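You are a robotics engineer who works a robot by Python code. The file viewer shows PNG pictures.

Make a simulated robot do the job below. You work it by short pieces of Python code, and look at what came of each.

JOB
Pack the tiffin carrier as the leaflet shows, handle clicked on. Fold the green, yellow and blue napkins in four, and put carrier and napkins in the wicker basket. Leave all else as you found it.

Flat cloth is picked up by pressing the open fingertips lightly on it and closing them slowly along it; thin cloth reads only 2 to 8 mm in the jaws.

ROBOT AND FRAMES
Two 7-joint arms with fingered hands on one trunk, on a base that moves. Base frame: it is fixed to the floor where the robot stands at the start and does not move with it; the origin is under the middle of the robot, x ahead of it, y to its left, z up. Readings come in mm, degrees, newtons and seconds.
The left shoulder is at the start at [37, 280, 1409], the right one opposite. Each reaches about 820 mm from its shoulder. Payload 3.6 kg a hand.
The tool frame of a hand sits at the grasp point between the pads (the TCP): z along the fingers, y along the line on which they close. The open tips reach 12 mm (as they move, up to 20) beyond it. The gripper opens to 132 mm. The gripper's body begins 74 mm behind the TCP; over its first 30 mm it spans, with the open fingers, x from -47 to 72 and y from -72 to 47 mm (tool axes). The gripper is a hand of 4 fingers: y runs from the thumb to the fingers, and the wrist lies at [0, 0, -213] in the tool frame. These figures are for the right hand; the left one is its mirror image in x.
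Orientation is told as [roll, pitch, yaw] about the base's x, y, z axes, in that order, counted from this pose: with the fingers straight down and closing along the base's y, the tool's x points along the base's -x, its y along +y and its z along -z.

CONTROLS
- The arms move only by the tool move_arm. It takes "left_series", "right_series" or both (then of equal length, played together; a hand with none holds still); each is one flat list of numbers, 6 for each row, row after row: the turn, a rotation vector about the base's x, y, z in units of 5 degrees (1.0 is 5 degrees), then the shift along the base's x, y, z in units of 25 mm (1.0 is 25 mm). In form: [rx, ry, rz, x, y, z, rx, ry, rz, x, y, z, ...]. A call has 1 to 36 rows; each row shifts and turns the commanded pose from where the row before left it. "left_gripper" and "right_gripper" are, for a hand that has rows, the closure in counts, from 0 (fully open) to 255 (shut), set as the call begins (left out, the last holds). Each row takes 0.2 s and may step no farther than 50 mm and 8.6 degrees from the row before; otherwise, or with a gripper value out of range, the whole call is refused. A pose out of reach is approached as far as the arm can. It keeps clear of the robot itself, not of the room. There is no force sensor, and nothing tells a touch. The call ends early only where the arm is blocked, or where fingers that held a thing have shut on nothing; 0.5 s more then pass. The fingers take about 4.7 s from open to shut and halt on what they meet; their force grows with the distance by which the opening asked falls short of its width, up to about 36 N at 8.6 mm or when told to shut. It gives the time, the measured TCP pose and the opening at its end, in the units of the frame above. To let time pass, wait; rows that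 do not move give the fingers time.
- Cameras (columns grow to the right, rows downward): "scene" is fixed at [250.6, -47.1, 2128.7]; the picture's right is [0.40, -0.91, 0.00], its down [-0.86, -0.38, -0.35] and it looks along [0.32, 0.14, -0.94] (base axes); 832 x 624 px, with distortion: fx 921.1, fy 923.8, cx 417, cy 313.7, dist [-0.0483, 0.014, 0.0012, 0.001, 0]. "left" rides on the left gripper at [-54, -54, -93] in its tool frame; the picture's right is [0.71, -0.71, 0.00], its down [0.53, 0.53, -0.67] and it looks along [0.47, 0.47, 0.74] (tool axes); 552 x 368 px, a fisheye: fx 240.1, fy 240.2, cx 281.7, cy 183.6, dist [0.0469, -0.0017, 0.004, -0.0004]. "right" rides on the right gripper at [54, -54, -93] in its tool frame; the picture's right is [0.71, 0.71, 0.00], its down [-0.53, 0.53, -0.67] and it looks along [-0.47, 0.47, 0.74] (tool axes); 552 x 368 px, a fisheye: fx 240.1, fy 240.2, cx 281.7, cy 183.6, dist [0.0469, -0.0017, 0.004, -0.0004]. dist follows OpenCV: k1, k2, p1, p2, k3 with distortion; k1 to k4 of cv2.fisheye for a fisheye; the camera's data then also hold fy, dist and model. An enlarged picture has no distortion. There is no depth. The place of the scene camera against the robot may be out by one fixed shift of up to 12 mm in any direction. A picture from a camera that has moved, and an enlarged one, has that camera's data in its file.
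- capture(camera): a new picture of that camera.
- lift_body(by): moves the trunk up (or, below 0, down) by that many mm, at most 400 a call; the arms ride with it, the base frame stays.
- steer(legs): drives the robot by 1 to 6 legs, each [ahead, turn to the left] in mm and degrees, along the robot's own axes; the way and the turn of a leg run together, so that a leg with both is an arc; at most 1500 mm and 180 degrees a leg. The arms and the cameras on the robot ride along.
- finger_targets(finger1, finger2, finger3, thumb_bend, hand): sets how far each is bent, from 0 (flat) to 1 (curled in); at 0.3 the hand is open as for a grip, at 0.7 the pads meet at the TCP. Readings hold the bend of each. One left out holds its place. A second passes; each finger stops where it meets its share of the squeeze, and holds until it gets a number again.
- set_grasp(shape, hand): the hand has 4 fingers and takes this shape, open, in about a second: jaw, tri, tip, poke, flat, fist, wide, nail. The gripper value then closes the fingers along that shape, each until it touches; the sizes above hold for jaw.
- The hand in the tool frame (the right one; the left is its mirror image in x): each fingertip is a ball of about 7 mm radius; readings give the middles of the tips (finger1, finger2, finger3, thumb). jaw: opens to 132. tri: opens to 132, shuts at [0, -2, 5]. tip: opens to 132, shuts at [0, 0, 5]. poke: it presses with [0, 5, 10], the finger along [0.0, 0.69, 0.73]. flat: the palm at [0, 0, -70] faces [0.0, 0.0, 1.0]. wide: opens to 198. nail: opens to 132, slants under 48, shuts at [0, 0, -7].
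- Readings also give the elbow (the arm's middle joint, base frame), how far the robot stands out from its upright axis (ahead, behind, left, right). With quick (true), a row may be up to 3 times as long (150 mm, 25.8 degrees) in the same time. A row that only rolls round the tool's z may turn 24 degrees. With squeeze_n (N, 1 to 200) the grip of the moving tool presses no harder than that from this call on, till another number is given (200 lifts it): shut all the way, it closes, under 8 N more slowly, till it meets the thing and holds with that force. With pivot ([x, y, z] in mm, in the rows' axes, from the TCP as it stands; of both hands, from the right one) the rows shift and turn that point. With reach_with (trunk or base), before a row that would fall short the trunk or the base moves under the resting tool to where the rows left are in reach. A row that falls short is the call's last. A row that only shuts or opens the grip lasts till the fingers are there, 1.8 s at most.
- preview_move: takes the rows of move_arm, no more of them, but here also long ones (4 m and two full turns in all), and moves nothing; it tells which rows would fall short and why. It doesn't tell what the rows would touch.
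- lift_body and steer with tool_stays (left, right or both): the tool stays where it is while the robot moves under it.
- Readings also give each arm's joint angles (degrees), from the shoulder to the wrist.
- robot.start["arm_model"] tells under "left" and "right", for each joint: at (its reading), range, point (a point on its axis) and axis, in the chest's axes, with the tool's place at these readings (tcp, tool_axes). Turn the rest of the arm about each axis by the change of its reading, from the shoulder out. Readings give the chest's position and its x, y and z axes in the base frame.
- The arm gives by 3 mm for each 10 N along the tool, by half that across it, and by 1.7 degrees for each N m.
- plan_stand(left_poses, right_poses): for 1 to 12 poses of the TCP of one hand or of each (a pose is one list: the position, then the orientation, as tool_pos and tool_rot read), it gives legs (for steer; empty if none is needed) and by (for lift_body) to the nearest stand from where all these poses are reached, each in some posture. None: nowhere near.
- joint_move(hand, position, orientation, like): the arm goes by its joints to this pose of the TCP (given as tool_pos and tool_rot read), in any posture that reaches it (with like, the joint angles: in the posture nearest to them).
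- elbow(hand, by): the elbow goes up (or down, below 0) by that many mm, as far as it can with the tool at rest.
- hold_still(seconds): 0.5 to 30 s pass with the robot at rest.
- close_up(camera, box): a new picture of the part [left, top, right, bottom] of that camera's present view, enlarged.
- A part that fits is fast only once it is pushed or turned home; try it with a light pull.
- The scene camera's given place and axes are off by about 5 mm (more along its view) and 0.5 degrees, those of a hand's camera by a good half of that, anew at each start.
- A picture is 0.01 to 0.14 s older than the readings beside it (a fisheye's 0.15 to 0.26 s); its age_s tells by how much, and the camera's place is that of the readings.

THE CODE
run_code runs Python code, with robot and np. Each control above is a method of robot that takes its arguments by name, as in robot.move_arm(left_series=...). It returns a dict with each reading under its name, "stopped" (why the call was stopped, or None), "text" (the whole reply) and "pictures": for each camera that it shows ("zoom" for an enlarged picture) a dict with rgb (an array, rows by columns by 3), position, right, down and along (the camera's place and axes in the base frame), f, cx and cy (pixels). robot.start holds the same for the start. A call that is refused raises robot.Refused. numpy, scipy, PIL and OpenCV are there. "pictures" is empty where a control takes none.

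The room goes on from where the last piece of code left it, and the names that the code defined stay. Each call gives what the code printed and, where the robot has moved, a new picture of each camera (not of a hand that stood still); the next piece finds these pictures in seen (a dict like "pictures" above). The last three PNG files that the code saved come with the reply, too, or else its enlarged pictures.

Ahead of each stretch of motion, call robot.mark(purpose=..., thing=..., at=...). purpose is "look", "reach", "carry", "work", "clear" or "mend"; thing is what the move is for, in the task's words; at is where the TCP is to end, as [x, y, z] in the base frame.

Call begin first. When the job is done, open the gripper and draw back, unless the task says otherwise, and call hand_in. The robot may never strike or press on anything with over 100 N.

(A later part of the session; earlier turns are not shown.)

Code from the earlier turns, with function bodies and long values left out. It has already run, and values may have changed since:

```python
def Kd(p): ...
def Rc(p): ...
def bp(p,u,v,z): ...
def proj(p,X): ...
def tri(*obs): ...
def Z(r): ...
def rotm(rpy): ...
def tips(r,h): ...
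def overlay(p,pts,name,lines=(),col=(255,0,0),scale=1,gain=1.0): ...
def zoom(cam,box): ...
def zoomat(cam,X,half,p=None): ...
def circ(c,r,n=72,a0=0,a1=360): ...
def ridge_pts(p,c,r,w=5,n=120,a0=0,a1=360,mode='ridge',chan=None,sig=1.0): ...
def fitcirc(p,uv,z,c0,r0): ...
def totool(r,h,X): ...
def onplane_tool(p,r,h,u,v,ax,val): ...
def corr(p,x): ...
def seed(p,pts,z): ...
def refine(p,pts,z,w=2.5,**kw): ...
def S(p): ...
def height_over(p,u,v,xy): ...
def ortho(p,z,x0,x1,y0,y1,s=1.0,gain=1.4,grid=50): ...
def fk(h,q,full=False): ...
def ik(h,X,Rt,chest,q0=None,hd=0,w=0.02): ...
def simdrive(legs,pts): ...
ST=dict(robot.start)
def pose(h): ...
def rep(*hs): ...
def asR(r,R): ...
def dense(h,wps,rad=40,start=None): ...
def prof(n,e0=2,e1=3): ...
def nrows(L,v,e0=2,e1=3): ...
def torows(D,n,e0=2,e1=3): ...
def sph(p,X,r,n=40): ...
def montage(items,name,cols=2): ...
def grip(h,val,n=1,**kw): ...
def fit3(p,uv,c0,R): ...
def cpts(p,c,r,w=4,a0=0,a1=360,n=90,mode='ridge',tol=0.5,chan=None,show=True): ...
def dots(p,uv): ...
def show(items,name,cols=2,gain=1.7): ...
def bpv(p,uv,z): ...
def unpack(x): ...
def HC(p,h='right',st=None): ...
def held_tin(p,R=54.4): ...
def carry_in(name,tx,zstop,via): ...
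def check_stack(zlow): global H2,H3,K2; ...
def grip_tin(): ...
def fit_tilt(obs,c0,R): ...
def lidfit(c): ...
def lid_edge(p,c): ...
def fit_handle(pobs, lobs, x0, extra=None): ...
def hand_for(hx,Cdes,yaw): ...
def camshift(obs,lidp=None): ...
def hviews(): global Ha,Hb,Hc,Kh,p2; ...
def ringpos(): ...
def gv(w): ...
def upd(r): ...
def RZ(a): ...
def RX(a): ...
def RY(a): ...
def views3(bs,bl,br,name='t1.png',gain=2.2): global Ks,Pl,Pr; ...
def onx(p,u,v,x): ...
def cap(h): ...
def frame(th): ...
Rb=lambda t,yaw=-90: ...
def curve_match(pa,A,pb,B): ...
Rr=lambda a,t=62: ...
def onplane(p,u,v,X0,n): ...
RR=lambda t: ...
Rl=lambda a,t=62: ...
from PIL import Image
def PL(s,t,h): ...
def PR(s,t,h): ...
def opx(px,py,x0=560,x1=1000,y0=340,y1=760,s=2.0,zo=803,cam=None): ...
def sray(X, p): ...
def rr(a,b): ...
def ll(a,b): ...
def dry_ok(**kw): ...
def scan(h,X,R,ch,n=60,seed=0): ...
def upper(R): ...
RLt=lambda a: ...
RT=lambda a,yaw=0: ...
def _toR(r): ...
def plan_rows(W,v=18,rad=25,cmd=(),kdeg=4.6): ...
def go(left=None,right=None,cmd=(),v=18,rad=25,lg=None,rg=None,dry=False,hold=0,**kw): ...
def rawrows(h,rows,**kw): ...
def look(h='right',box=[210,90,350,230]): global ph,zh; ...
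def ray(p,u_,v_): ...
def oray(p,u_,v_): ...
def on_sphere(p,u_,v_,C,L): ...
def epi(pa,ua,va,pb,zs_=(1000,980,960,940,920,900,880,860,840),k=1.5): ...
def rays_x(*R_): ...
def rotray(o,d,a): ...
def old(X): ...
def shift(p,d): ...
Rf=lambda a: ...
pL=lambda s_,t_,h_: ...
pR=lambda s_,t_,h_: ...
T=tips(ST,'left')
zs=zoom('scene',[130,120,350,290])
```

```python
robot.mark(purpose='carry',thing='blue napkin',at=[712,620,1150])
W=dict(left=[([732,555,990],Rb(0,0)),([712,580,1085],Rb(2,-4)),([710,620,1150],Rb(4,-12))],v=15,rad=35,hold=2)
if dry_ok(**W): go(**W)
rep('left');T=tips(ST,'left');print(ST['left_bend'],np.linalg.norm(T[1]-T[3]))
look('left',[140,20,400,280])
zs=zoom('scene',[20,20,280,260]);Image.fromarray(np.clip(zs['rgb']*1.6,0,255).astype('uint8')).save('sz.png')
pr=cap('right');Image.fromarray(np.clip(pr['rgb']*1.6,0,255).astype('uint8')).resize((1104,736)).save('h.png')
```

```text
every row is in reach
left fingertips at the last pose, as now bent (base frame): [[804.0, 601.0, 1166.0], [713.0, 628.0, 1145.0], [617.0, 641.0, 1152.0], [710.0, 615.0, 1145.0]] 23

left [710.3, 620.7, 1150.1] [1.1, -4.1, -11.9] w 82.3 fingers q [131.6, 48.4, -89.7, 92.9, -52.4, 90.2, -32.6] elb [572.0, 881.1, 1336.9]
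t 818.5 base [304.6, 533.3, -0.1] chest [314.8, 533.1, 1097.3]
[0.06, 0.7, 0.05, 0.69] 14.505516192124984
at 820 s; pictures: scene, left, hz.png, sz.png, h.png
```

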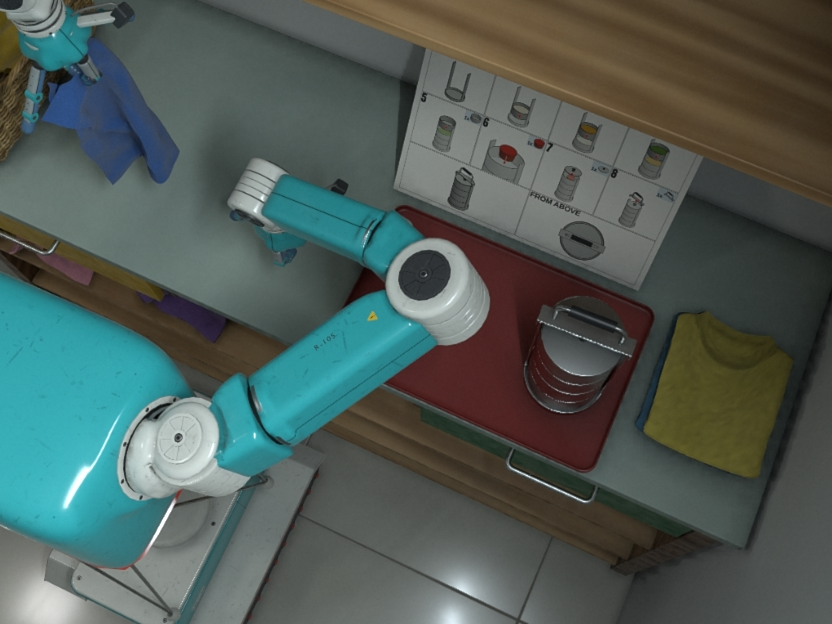

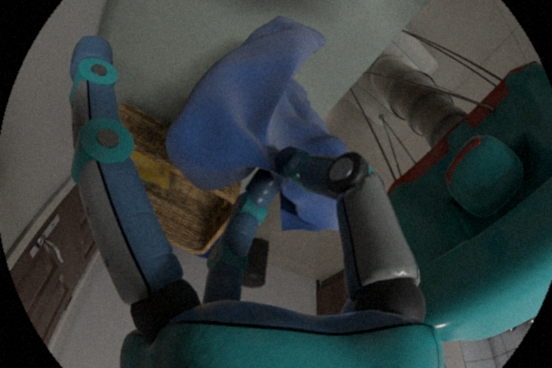

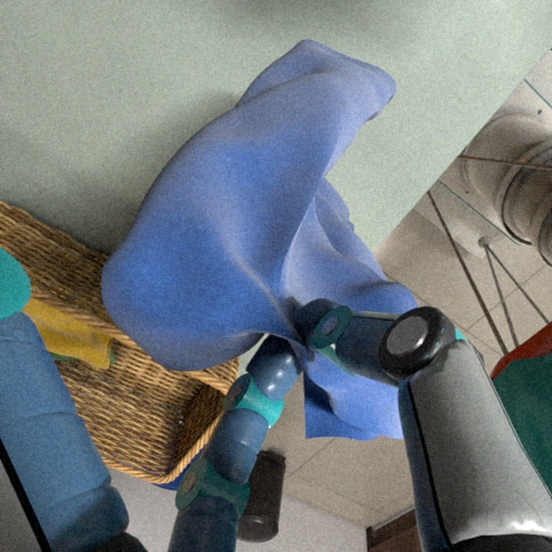

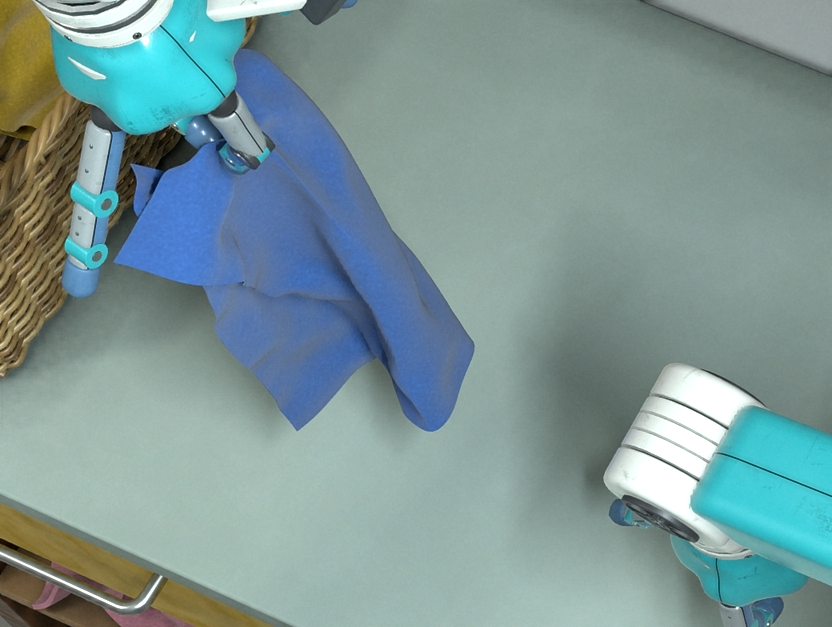

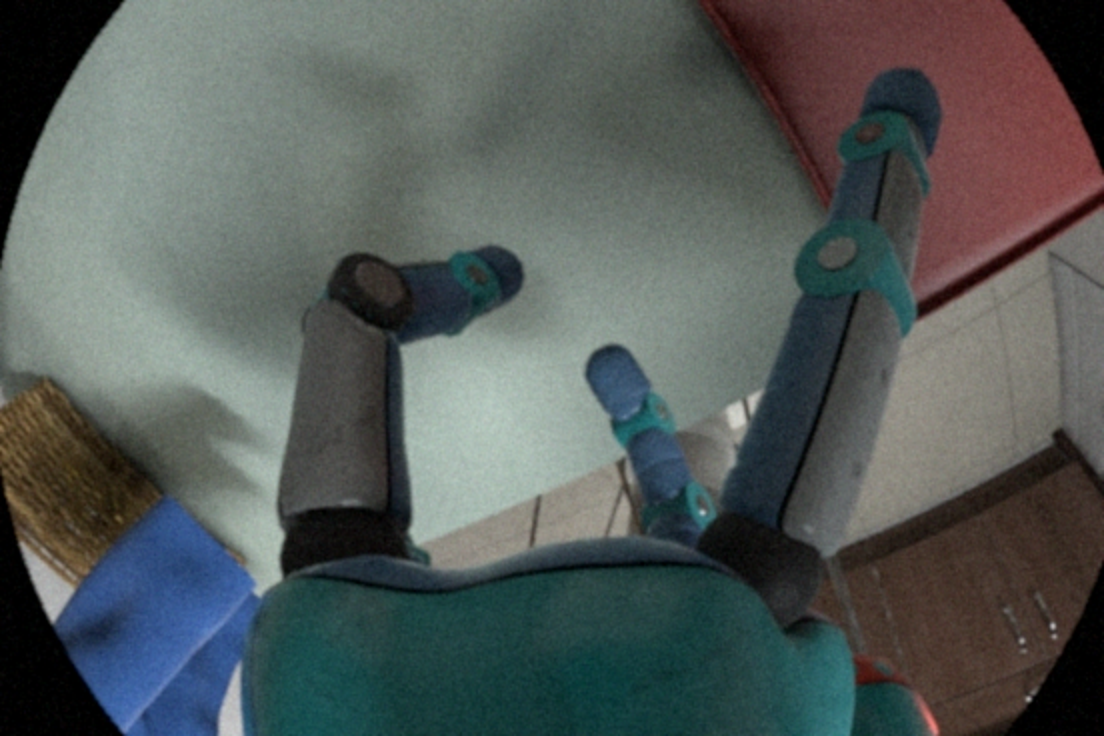

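```python
zs=zoom('scene',[40,60,200,200]);Image.fromarray(np.clip(zs['rgb']*1.9,0,255).astype('uint8')).save('sz.png')
zr=zoom('right',[15,235,150,368]);Image.fromarray(np.clip(zr['rgb']*1.9,0,255).astype('uint8')).resize((828,828)).save('rz.png')
zl=zoom('left',[220,5,380,175]);Image.fromarray(np.clip(zl['rgb']*1.9,0,255).astype('uint8')).resize((828,828)).save('lz.png')
```

```text
at 821 s; pictures: sz.png, rz.png, lz.png
```

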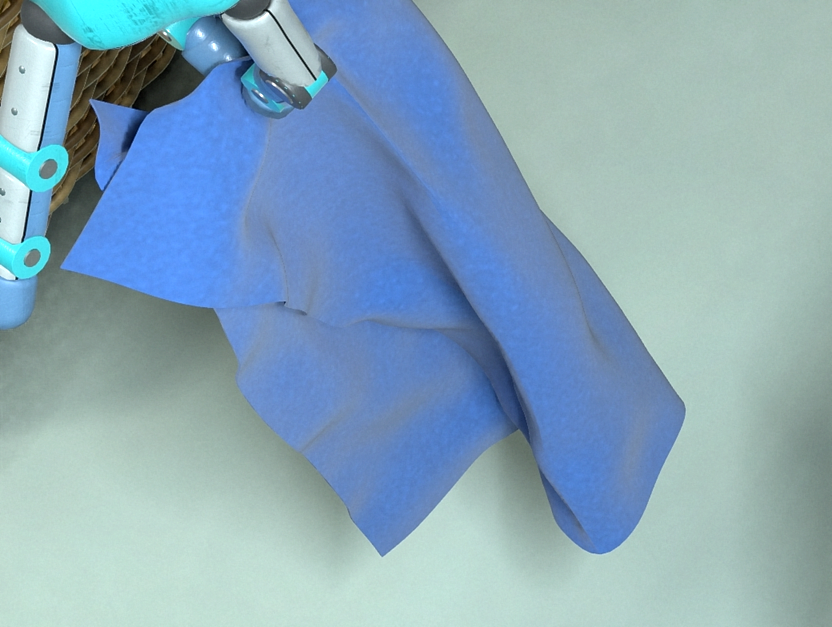

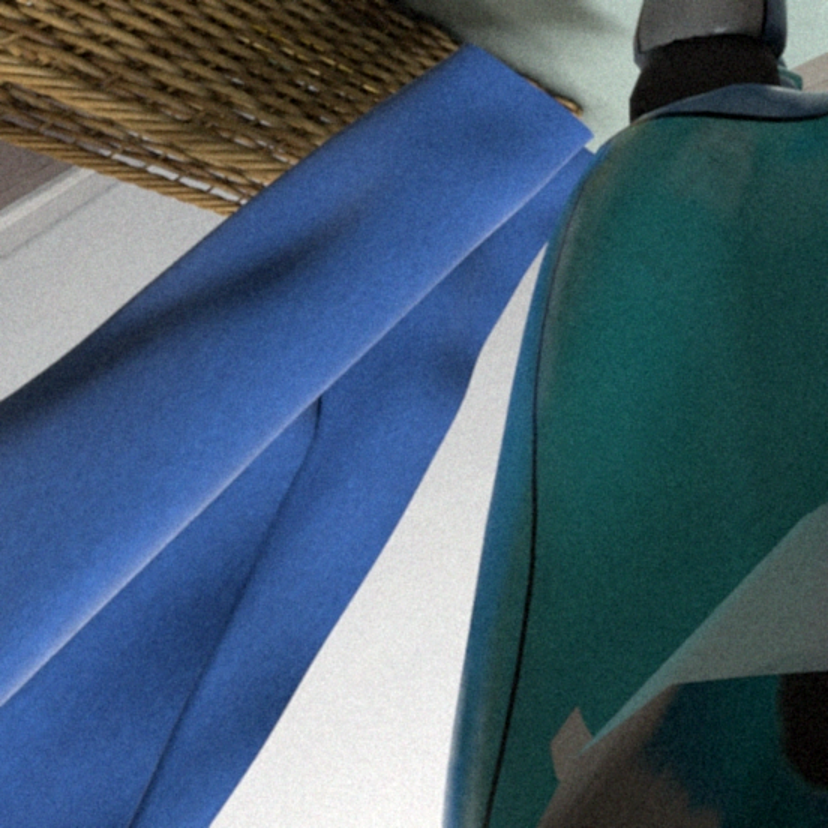

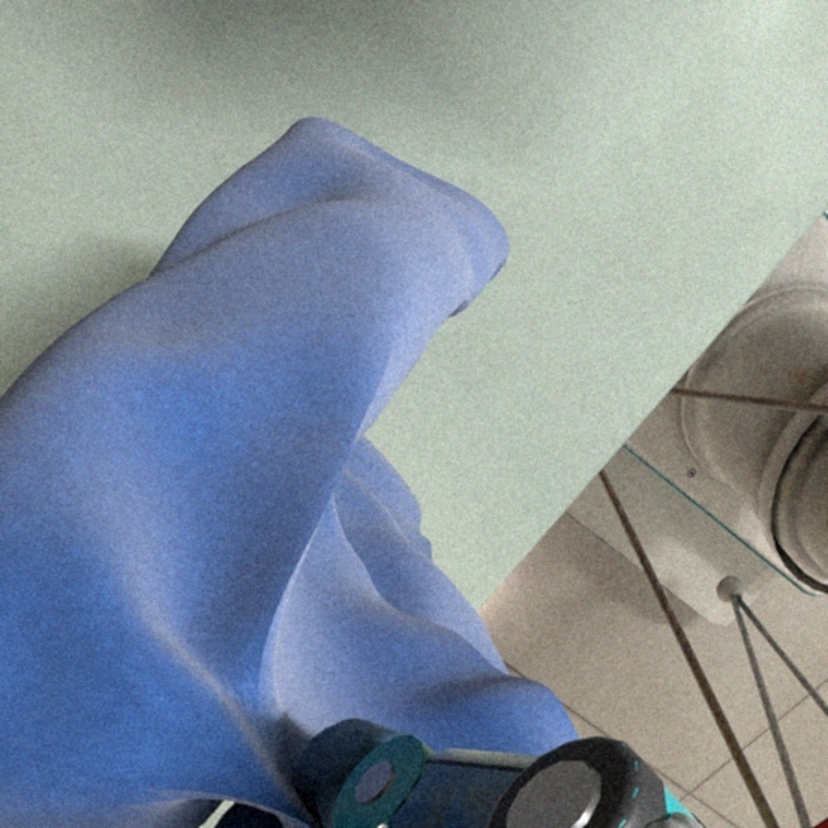

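```python
zs_=shift(zs,[4,3,0])
print('fold1 bottom',tri((zs_,685,408),(zr,468/1.5,43/1.5),(zl,308/1.5,118/1.5)))
print('tuck bottom',tri((zs_,600,553),(zr,593/1.5,135/1.5),(zl,508/1.5,255/1.5)))
for uv in ((383,556),(520,430),(283,303),(62,268),(90,100),(240,378),(430,330)):
    print(uv,[(z_,bp(zs_,*uv,z_).round(0)[:2].tolist(),(proj(zr,bp(zs_,*uv,z_))[0]*1.5).round(0).tolist(),(proj(zl,bp(zs_,*uv,z_))[0]*1.5).round(0).tolist()) for z_ in ((880,900,920,940) if uv[1]>400 else (960,1000,1040,1080,1120))])
```

```text
fold1 bottom (array([762.4, 575. , 907.1]), [0.7, 1.6, 1.5])
tuck bottom (array([695.9, 567.8, 918.7]), [1.7, 1.9, 0.4])
(383, 556) [(880, [680.0, 657.0], [601.0, 117.0], [379.0, 495.0]), (900, [673.0, 646.0], [595.0, 151.0], [411.0, 499.0]), (920, [667.0, 634.0], [587.0, 189.0], [446.0, 502.0]), (940, [660.0, 623.0], [578.0, 234.0], [487.0, 506.0])]
(520, 430) [(880, [743.0, 638.0], [516.0, 56.0], [267.0, 350.0]), (900, [735.0, 627.0], [503.0, 90.0], [297.0, 347.0]), (920, [727.0, 616.0], [488.0, 130.0], [331.0, 343.0]), (940, [719.0, 605.0], [470.0, 177.0], [369.0, 339.0])]
(283, 303) [(960, [722.0, 691.0], [378.0, 249.0], [213.0, 590.0]), (1000, [706.0, 665.0], [319.0, 376.0], [282.0, 609.0]), (1040, [690.0, 640.0], [228.0, 571.0], [376.0, 636.0]), (1080, [674.0, 615.0], [70.0, 909.0], [512.0, 673.0]), (1120, [658.0, 590.0], [-271.0, 1640.0], [723.0, 733.0])]
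(62, 268) [(960, [703.0, 765.0], [388.0, 274.0], [161.0, 769.0]), (1000, [688.0, 737.0], [341.0, 382.0], [214.0, 802.0]), (1040, [673.0, 710.0], [273.0, 538.0], [285.0, 846.0]), (1080, [657.0, 682.0], [167.0, 781.0], [382.0, 907.0]), (1120, [642.0, 654.0], [-23.0, 1215.0], [522.0, 995.0])]
(90, 100) [(960, [764.0, 792.0], [263.0, 240.0], [-13.0, 738.0]), (1000, [746.0, 763.0], [196.0, 348.0], [25.0, 769.0]), (1040, [729.0, 734.0], [97.0, 506.0], [74.0, 810.0]), (1080, [712.0, 706.0], [-61.0, 758.0], [143.0, 867.0]), (1120, [694.0, 677.0], [-355.0, 1225.0], [242.0, 949.0])]
(240, 378) [(960, [691.0, 689.0], [442.0, 271.0], [294.0, 635.0]), (1000, [676.0, 664.0], [397.0, 395.0], [370.0, 658.0]), (1040, [661.0, 639.0], [328.0, 581.0], [472.0, 690.0]), (1080, [646.0, 613.0], [213.0, 894.0], [618.0, 736.0]), (1120, [631.0, 588.0], [-22.0, 1531.0], [842.0, 806.0])]
(430, 330) [(960, [732.0, 641.0], [372.0, 228.0], [263.0, 437.0]), (1000, [716.0, 617.0], [302.0, 371.0], [347.0, 440.0]), (1040, [700.0, 594.0], [187.0, 606.0], [466.0, 443.0]), (1080, [683.0, 570.0], [-34.0, 1058.0], [645.0, 448.0]), (1120, [667.0, 547.0], [-639.0, 2297.0], [944.0, 457.0])]
at 821 s; pictures: none, as the robot has not moved
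```

```python
robot.mark(purpose='mend',thing='blue napkin',at=[710,620,1150])
r=rawrows('left',[[0,0,0,0,1.2,0],[0,0,0,0,-2.4,0],[0,0,0,0,2.4,0],[0,0,0,0,-2.4,0],[0,0,0,0,1.2,0],[0]*6,[0]*6,[0]*6],quick=True)
print(r['stopped']);rep('left');T=tips(ST,'left');print(ST['left_bend'],np.linalg.norm(T[1]-T[3]))
def hang():
    global zs,zr,zl
    zs=zoom('scene',[40,60,200,200]);Image.fromarray(np.clip(zs['rgb']*1.9,0,255).astype('uint8')).save('sz.png')
    zr=zoom('right',[15,235,150,368]);Image.fromarray(np.clip(zr['rgb']*1.9,0,255).astype('uint8')).resize((828,828)).save('rz.png')
    zl=zoom('left',[160,5,400,245]);Image.fromarray(np.clip(zl['rgb']*1.9,0,255).astype('uint8')).resize((828,828)).save('lz.png')
hang()
```

```text
None
left [710.5, 619.8, 1149.7] [1.2, -4.1, -11.9] w 82.3 fingers q [131.6, 48.4, -89.7, 92.9, -52.4, 90.2, -32.5] elb [572.0, 881.1, 1336.9]
t 823.0 base [304.6, 533.3, -0.1] chest [315.0, 532.4, 1096.8]
[0.06, 0.7, 0.05, 0.69] 14.505516192124903
at 824 s; pictures: scene, sz.png, rz.png, lz.png
```

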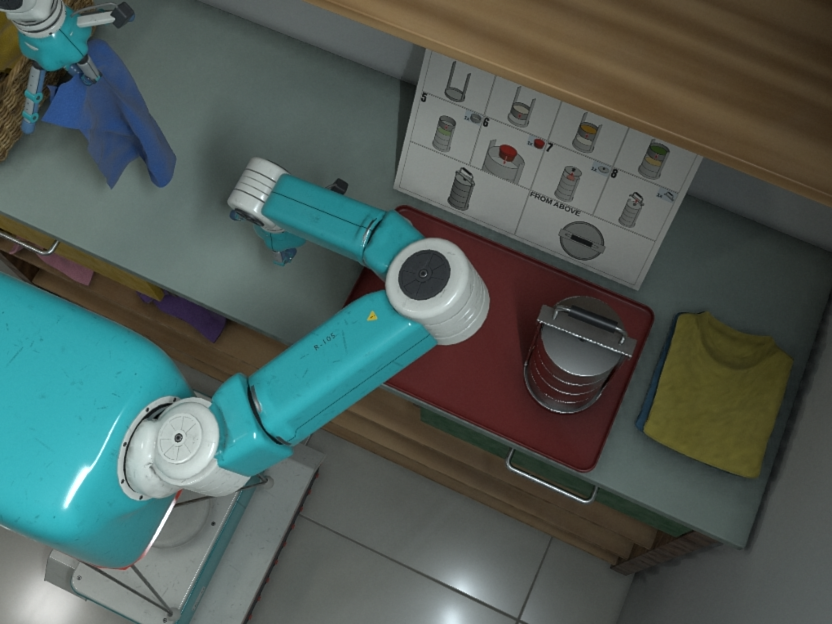

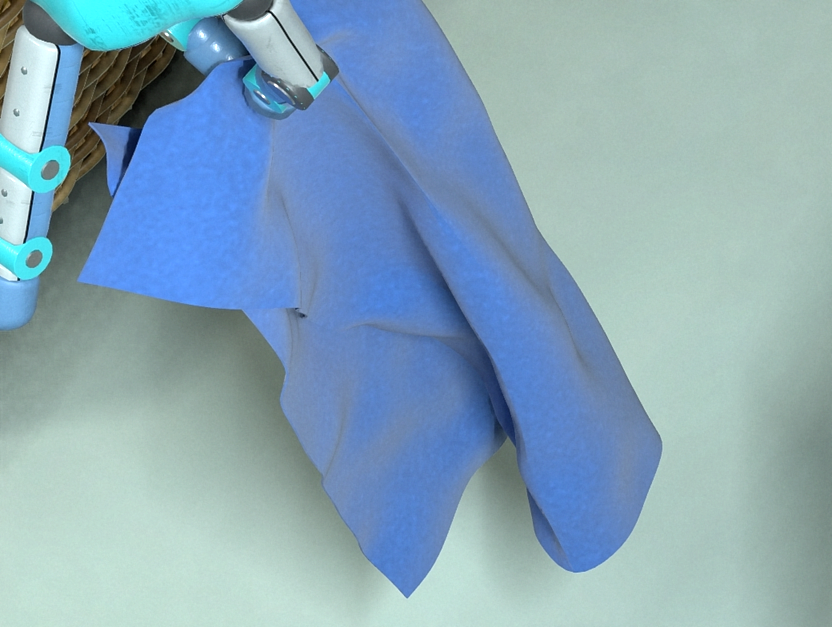

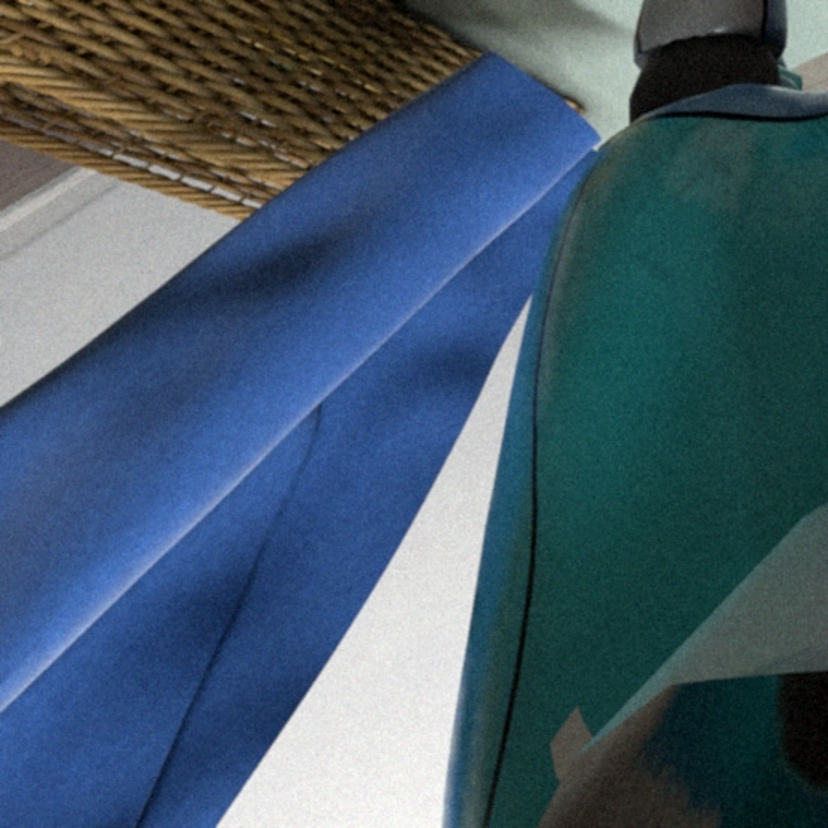

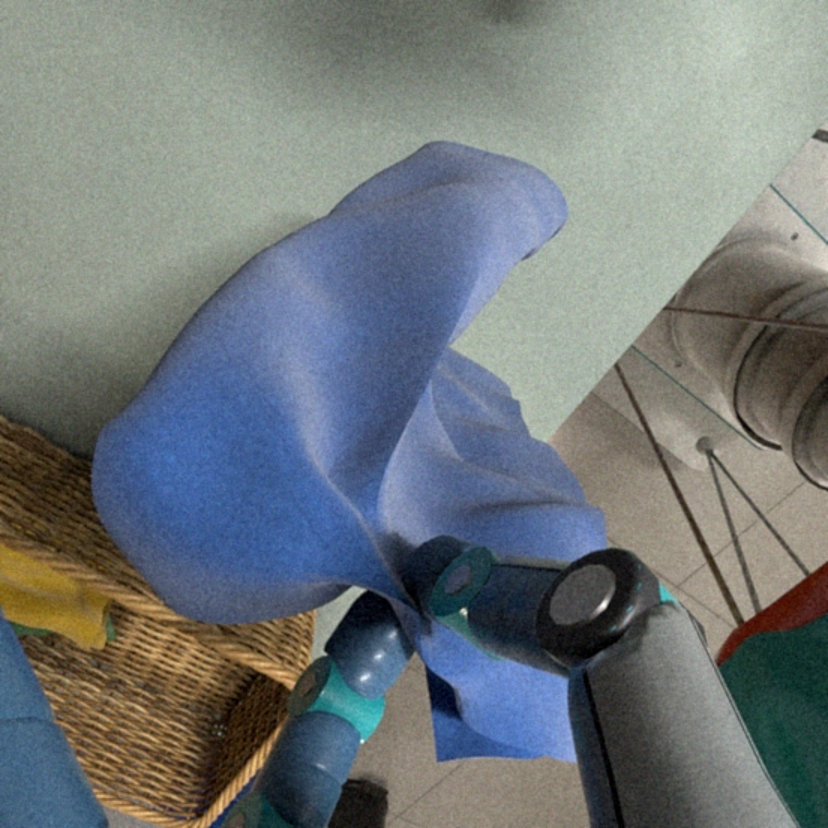

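```python
robot.mark(purpose='mend',thing='blue napkin',at=[850,590,1018])
W=dict(left=[([695,645,1060],Rb(4,-14)),([715,635,1022],Rb(4,-16)),([855,590,1018],Rb(4,-16))],v=16,rad=20,hold=1)
if dry_ok(**W): go(**W)
rep('left')
zs=zoom('scene',[90,20,290,220]);Image.fromarray(np.clip(zs['rgb']*1.9,0,255).astype('uint8')).save('sz.png')
pr=cap('right');Image.fromarray(np.clip(pr['rgb']*1.6,0,255).astype('uint8')).resize((1104,736)).save('h.png')
zl=zoom('left',[160,5,420,265]);Image.fromarray(np.clip(zl['rgb']*1.9,0,255).astype('uint8')).resize((828,828)).save('lz.png')
```

```text
every row is in reach
left fingertips at the last pose, as now bent (base frame): [[946.0, 564.0, 1034.0], [858.0, 598.0, 1014.0], [762.0, 617.0, 1021.0], [854.0, 585.0, 1014.0]] 21

left [855.2, 591.0, 1018.5] [0.6, -4.0, -16.1] w 82.3 fingers q [114.0, 29.5, -94.5, 63.1, -64.0, 82.9, -52.9] elb [643.7, 806.9, 1239.9]
t 828.5 base [304.6, 533.3, -0.1] chest [315.2, 533.2, 1097.7]
at 829 s; pictures: scene, left, sz.png, h.png, lz.png
```

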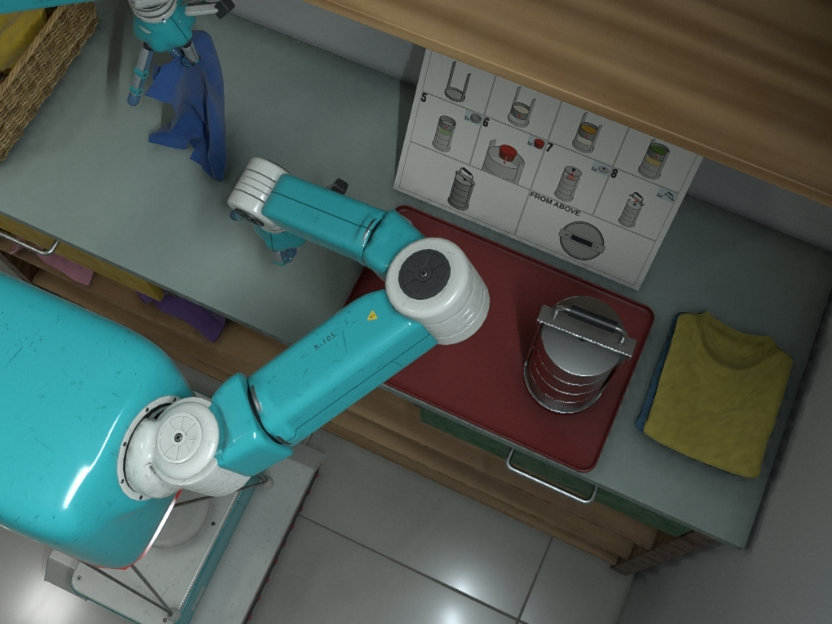

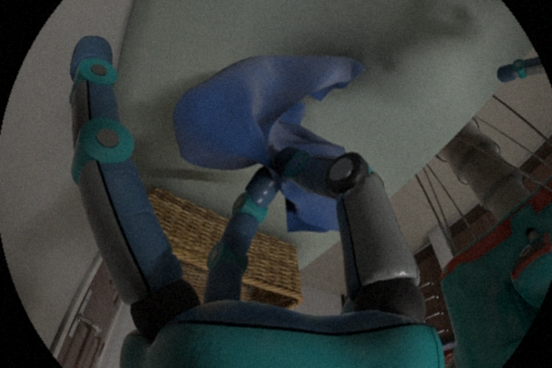

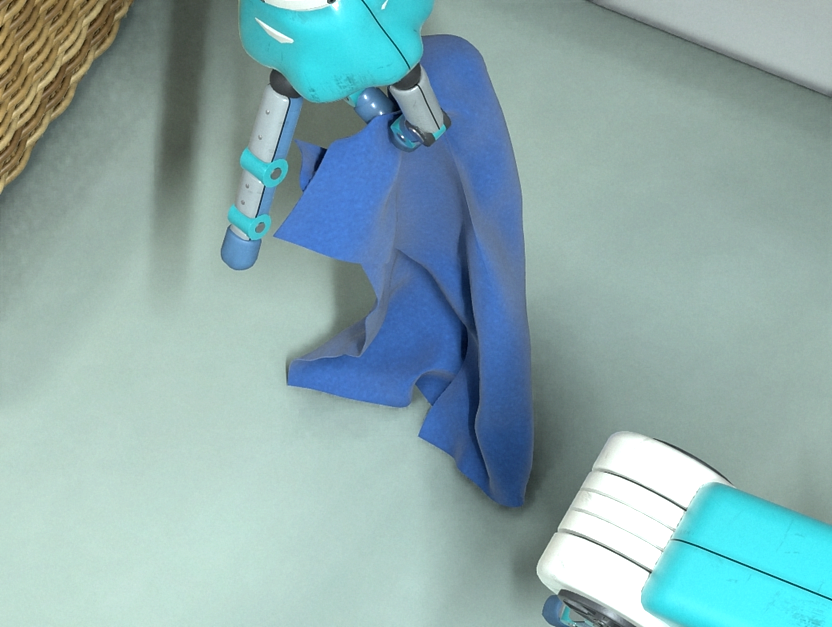

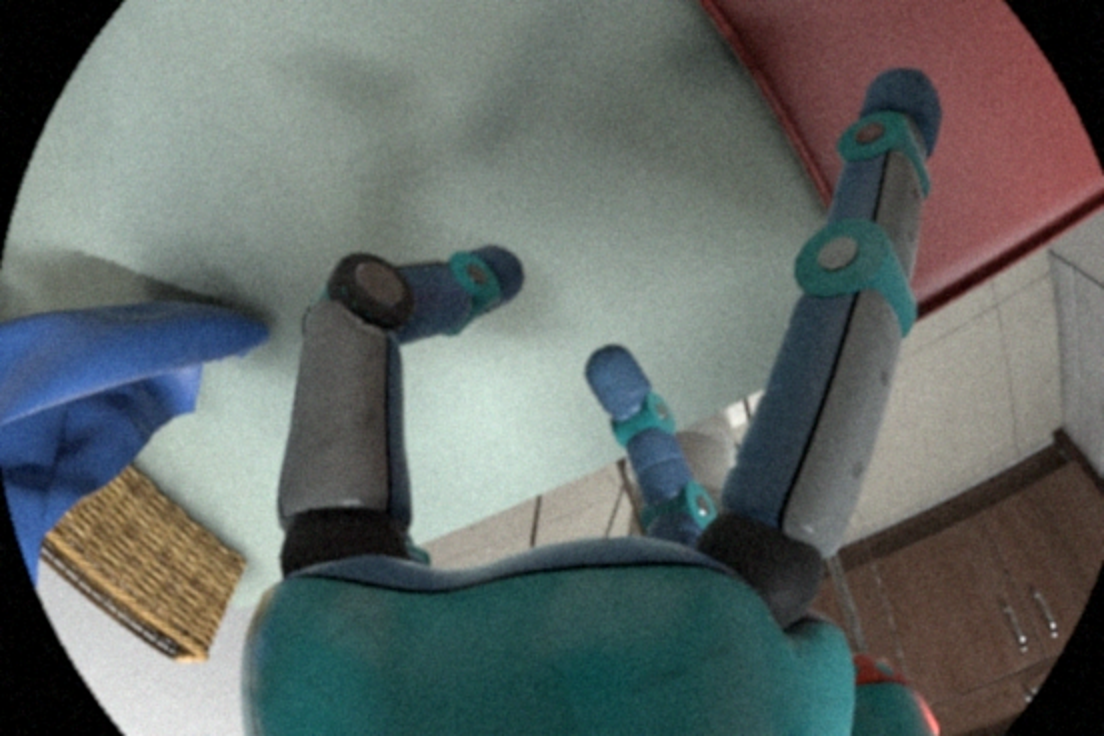

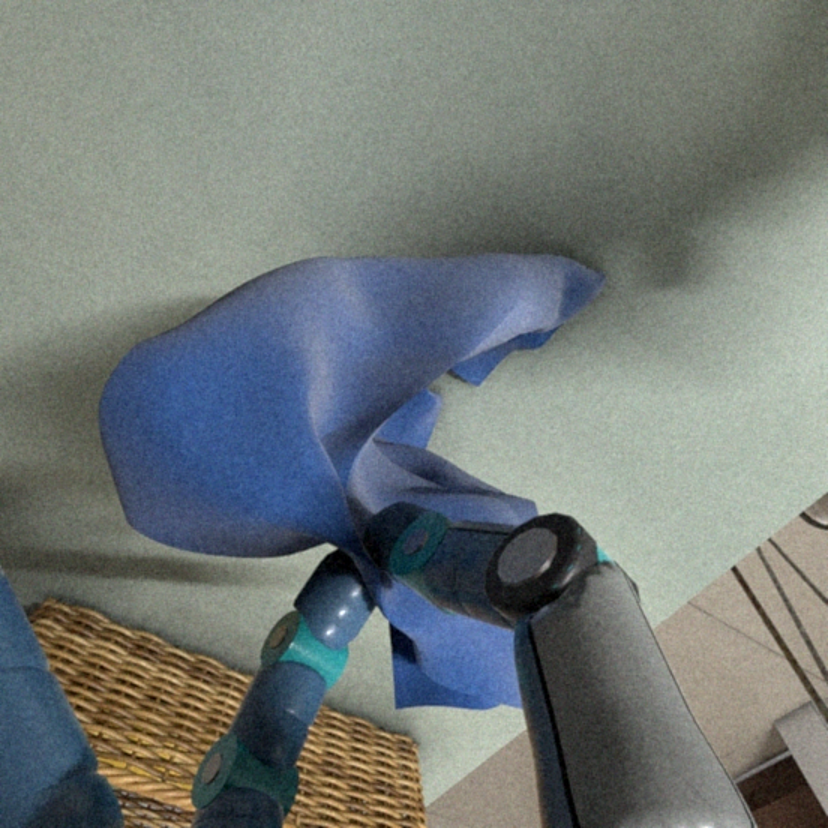

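```python
zs_=shift(zs,[4,3,0]);pr=cap('right')
print('F',tri((zs_,419,436),(zl,478/1.5,385/1.5),(pr,194/2,412/2)))
print('apex',tri((zs_,521,506),(zl,605/1.5,278/1.5),(pr,268/2,332/2)))
print('A',bp(zs_,288,385,806),bp(zs_,288,360,815),bp(zs_,408,406,804),bp(zs_,455,460,804),bp(zs_,432,405,804))
z7=zoom('scene',[160,110,250,195]);Image.fromarray(np.clip(z7['rgb']*2.2,0,255).astype('uint8')).save('sz.png')
zr=zoom('right',[0,125,150,275]);Image.fromarray(np.clip(zr['rgb']*2.2,0,255).astype('uint8')).resize((828,828)).save('rz.png')
ortho(zs_,804,740,920,480,700,4,gain=2.2).save('o.png')
```

```text
F (array([793.7, 598.1, 836.4]), [10.2, 15.7, 14.8])
apex (array([780.2, 533.4, 810.7]), [1.4, 1.0, 2.2])
A [797.3 682.4 806. ] [806.9 685.  815. ] [812.8 618.8 804. ] [794.2 580.4 804. ] [818.5 607.5 804. ]
at 829 s; pictures: sz.png, rz.png, o.png
```

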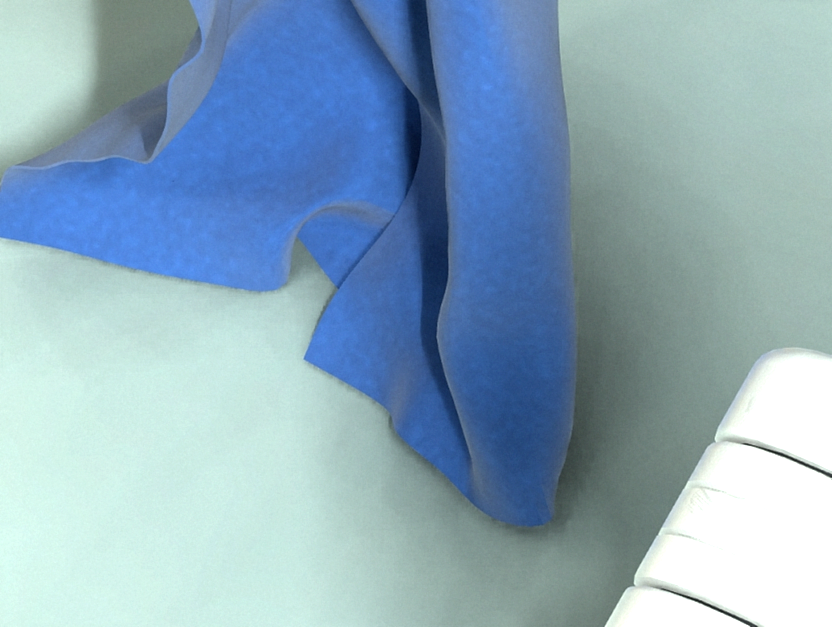

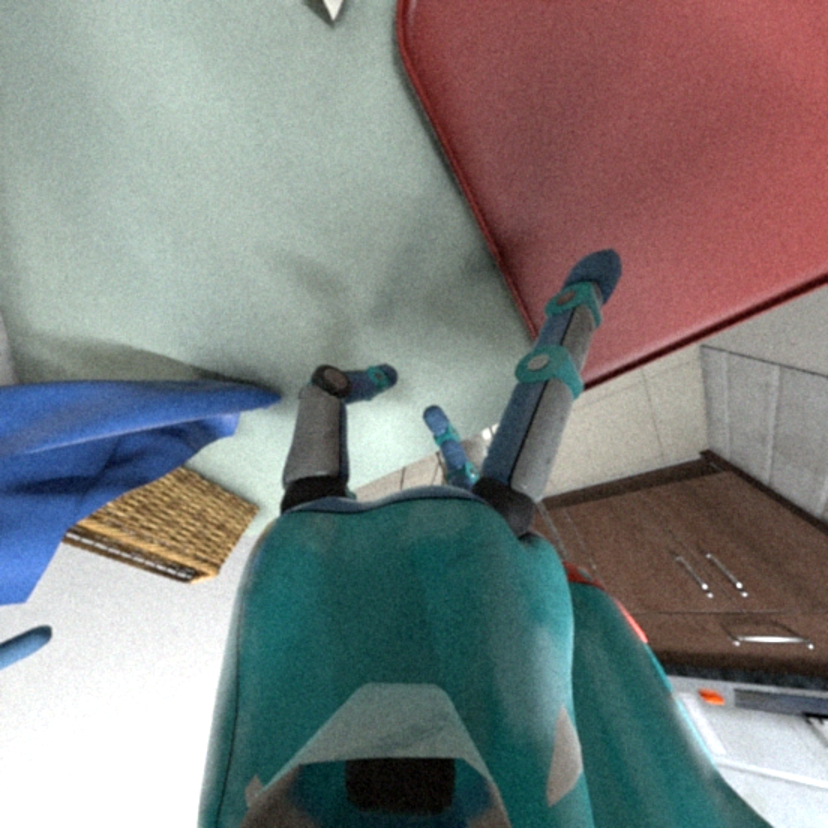

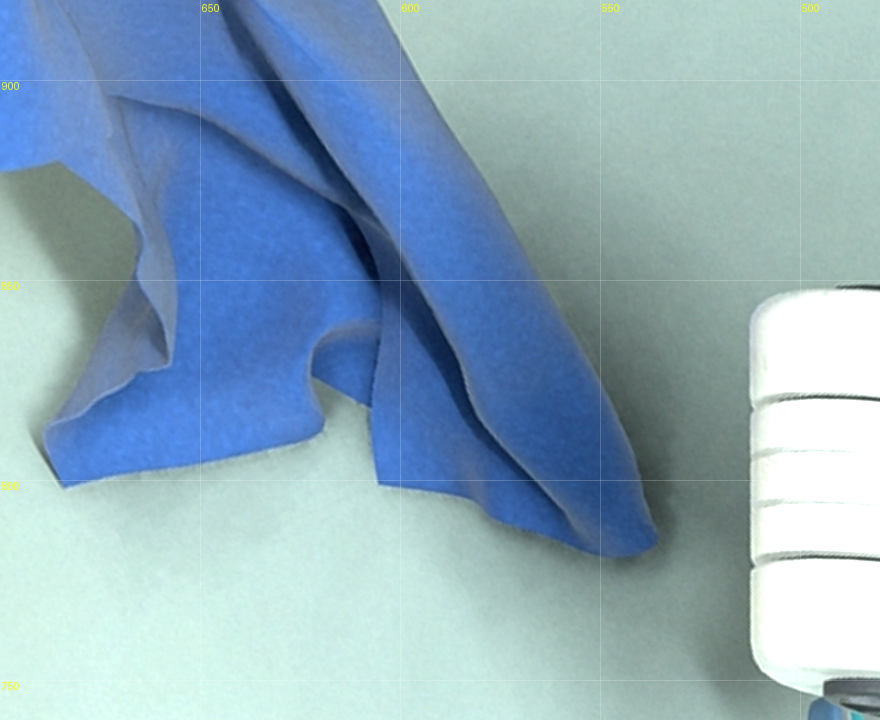

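```python
robot.mark(purpose='mend',thing='blue napkin',at=[985,625,872])
W=dict(left=[([905,610,985],Rb(12,-52)),([960,622,915],Rb(20,-82)),([990,625,872],Rb(26,-90))],v=18,rad=25,hold=1)
if dry_ok(**W): go(**W)
rep('left')
zs=zoom('scene',[100,10,300,210]);Image.fromarray(np.clip(zs['rgb']*1.9,0,255).astype('uint8')).save('sz.png')
pr=cap('right');Image.fromarray(np.clip(pr['rgb']*1.6,0,255).astype('uint8')).resize((1104,736)).save('h.png')
ortho(shift(zs,[4,3,0]),804,740,1000,490,730,3.4,gain=2.2).save('o.png')
```

```text
every row is in reach
left fingertips at the last pose, as now bent (base frame): [[986.0, 528.0, 880.0], [999.0, 624.0, 871.0], [986.0, 720.0, 881.0], [987.0, 624.0, 865.0]] 24

left [989.7, 624.0, 871.8] [26.4, 0.2, -90.1] w 82.3 fingers q [96.5, 20.7, -98.4, 47.3, -90.0, 56.5, -129.3] elb [667.1, 791.0, 1129.9]
t 833.9 base [304.6, 533.3, -0.1] chest [315.1, 533.1, 1097.7]
at 834 s; pictures: scene, left, sz.png, h.png, o.png
```

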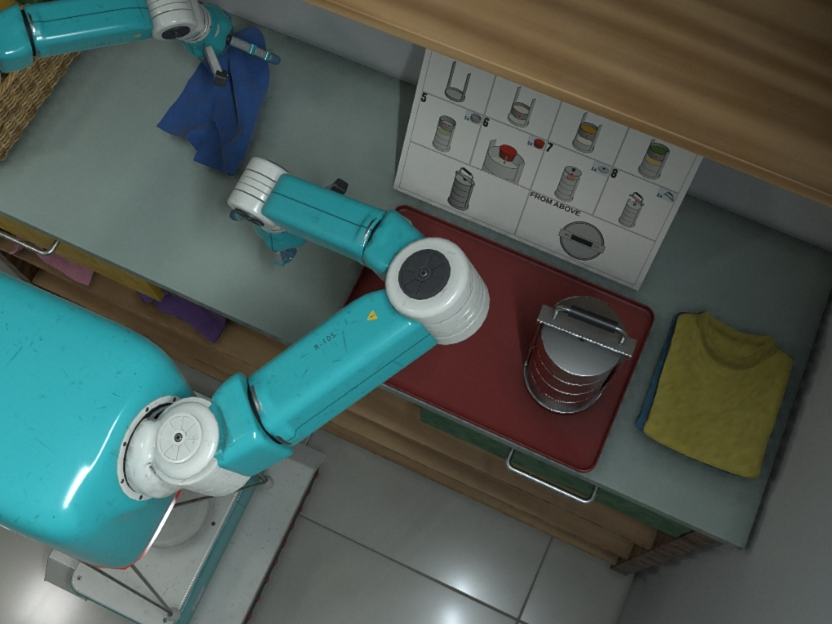

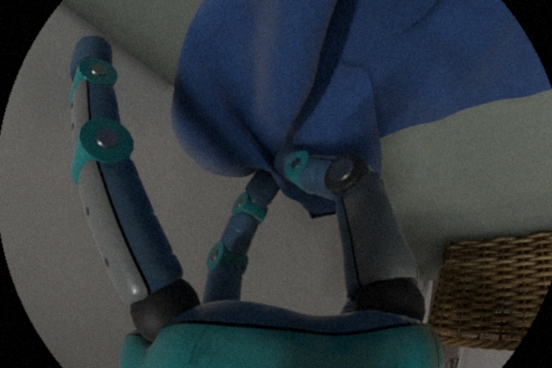

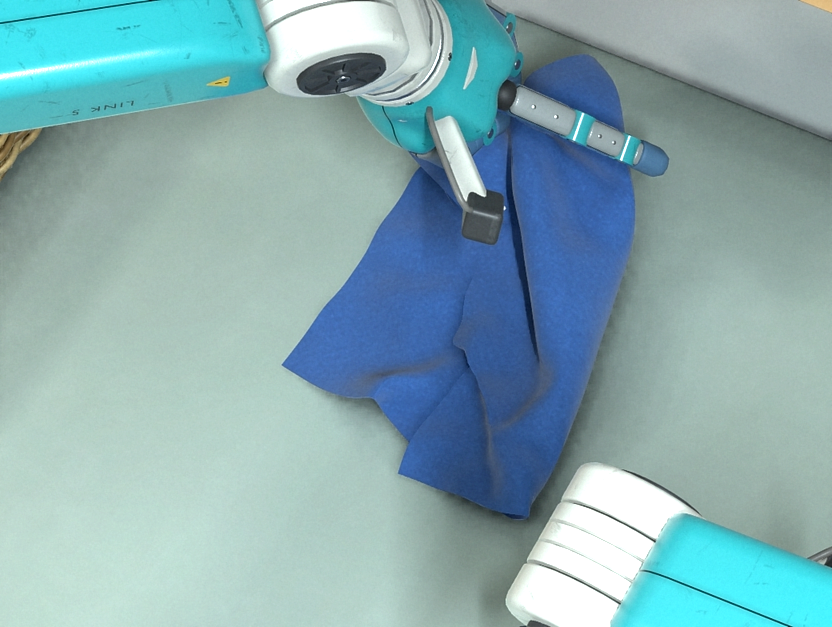

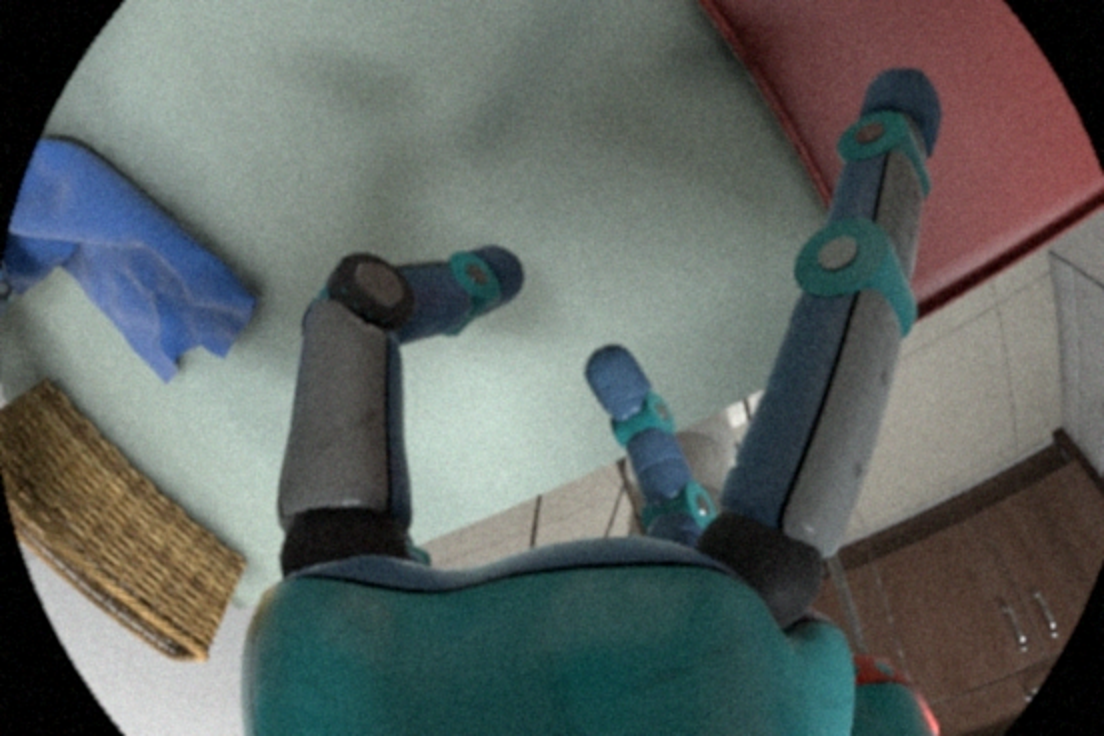

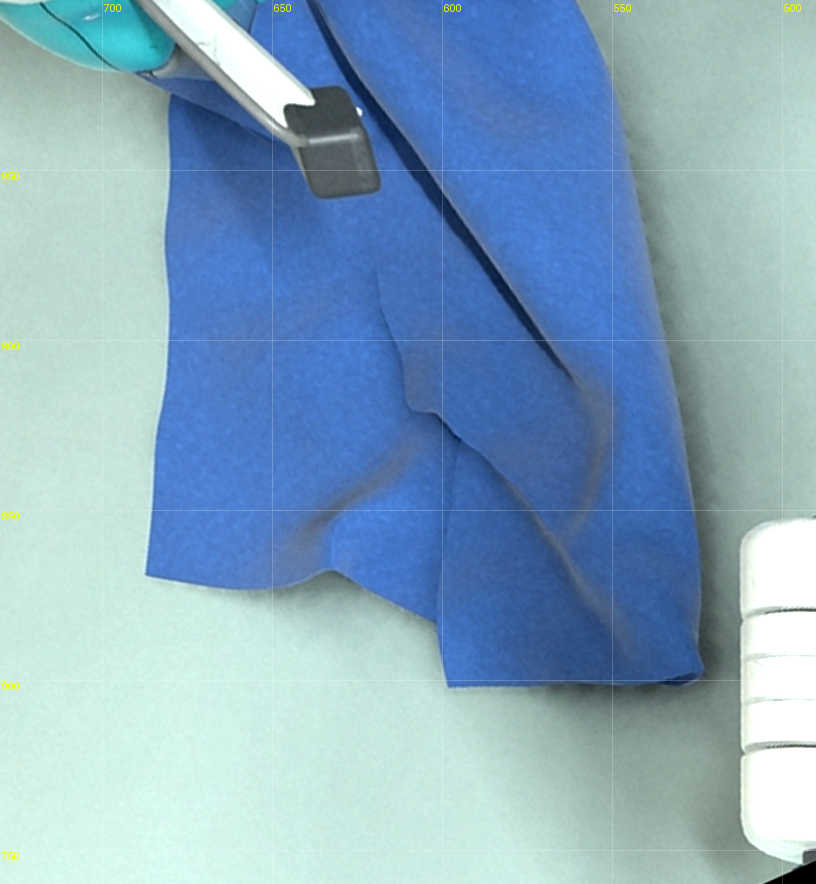

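```python
RP=RZ(10)@RY(-25)@rotm([0,0,90]);f2=np.array(ST['right_fingertips'][1])
tp=lambda X:np.array(X,float)-RP@f2
robot.mark(purpose='mend',thing='blue napkin',at=[float(x) for x in tp([804,590,808])])
W=dict(right=[(tp([770,520,870]),RP),(tp([802,588,840]),RP),(tp([803,589,820]),RP)],v=20,rad=25,hold=1)
if dry_ok(**W): go(**W)
rep('right');print(tips(ST,'right'))
pr=cap('right');Image.fromarray(np.clip(pr['rgb']*1.8,0,255).astype('uint8')).resize((1104,736)).save('h.png')
ortho(pr,803,760,920,500,720,4,gain=2.2).save('o.png')
```

```text
every row is in reach
right fingertips at the last pose, as now bent (base frame): [[832.0, 498.0, 842.0], [803.0, 589.0, 821.0], [799.0, 685.0, 842.0], [840.0, 596.0, 838.0]] 18

right [819.8, 592.3, 834.2] [-24.5, -0.1, 99.9] w 29.0 tip q [98.2, 14.1, -94.9, 78.5, 72.7, -63.3, -97.6] elb [663.0, 314.0, 1129.1]
t 837.7 base [304.6, 533.3, -0.1] chest [315.4, 532.8, 1096.6]
[[832.5 498.7 842.6]
 [802.8 589.4 820.1]
 [799.9 684.8 842.7]
 [840.9 596.5 838.7]]
at 838 s; pictures: scene, right, h.png, o.png
```

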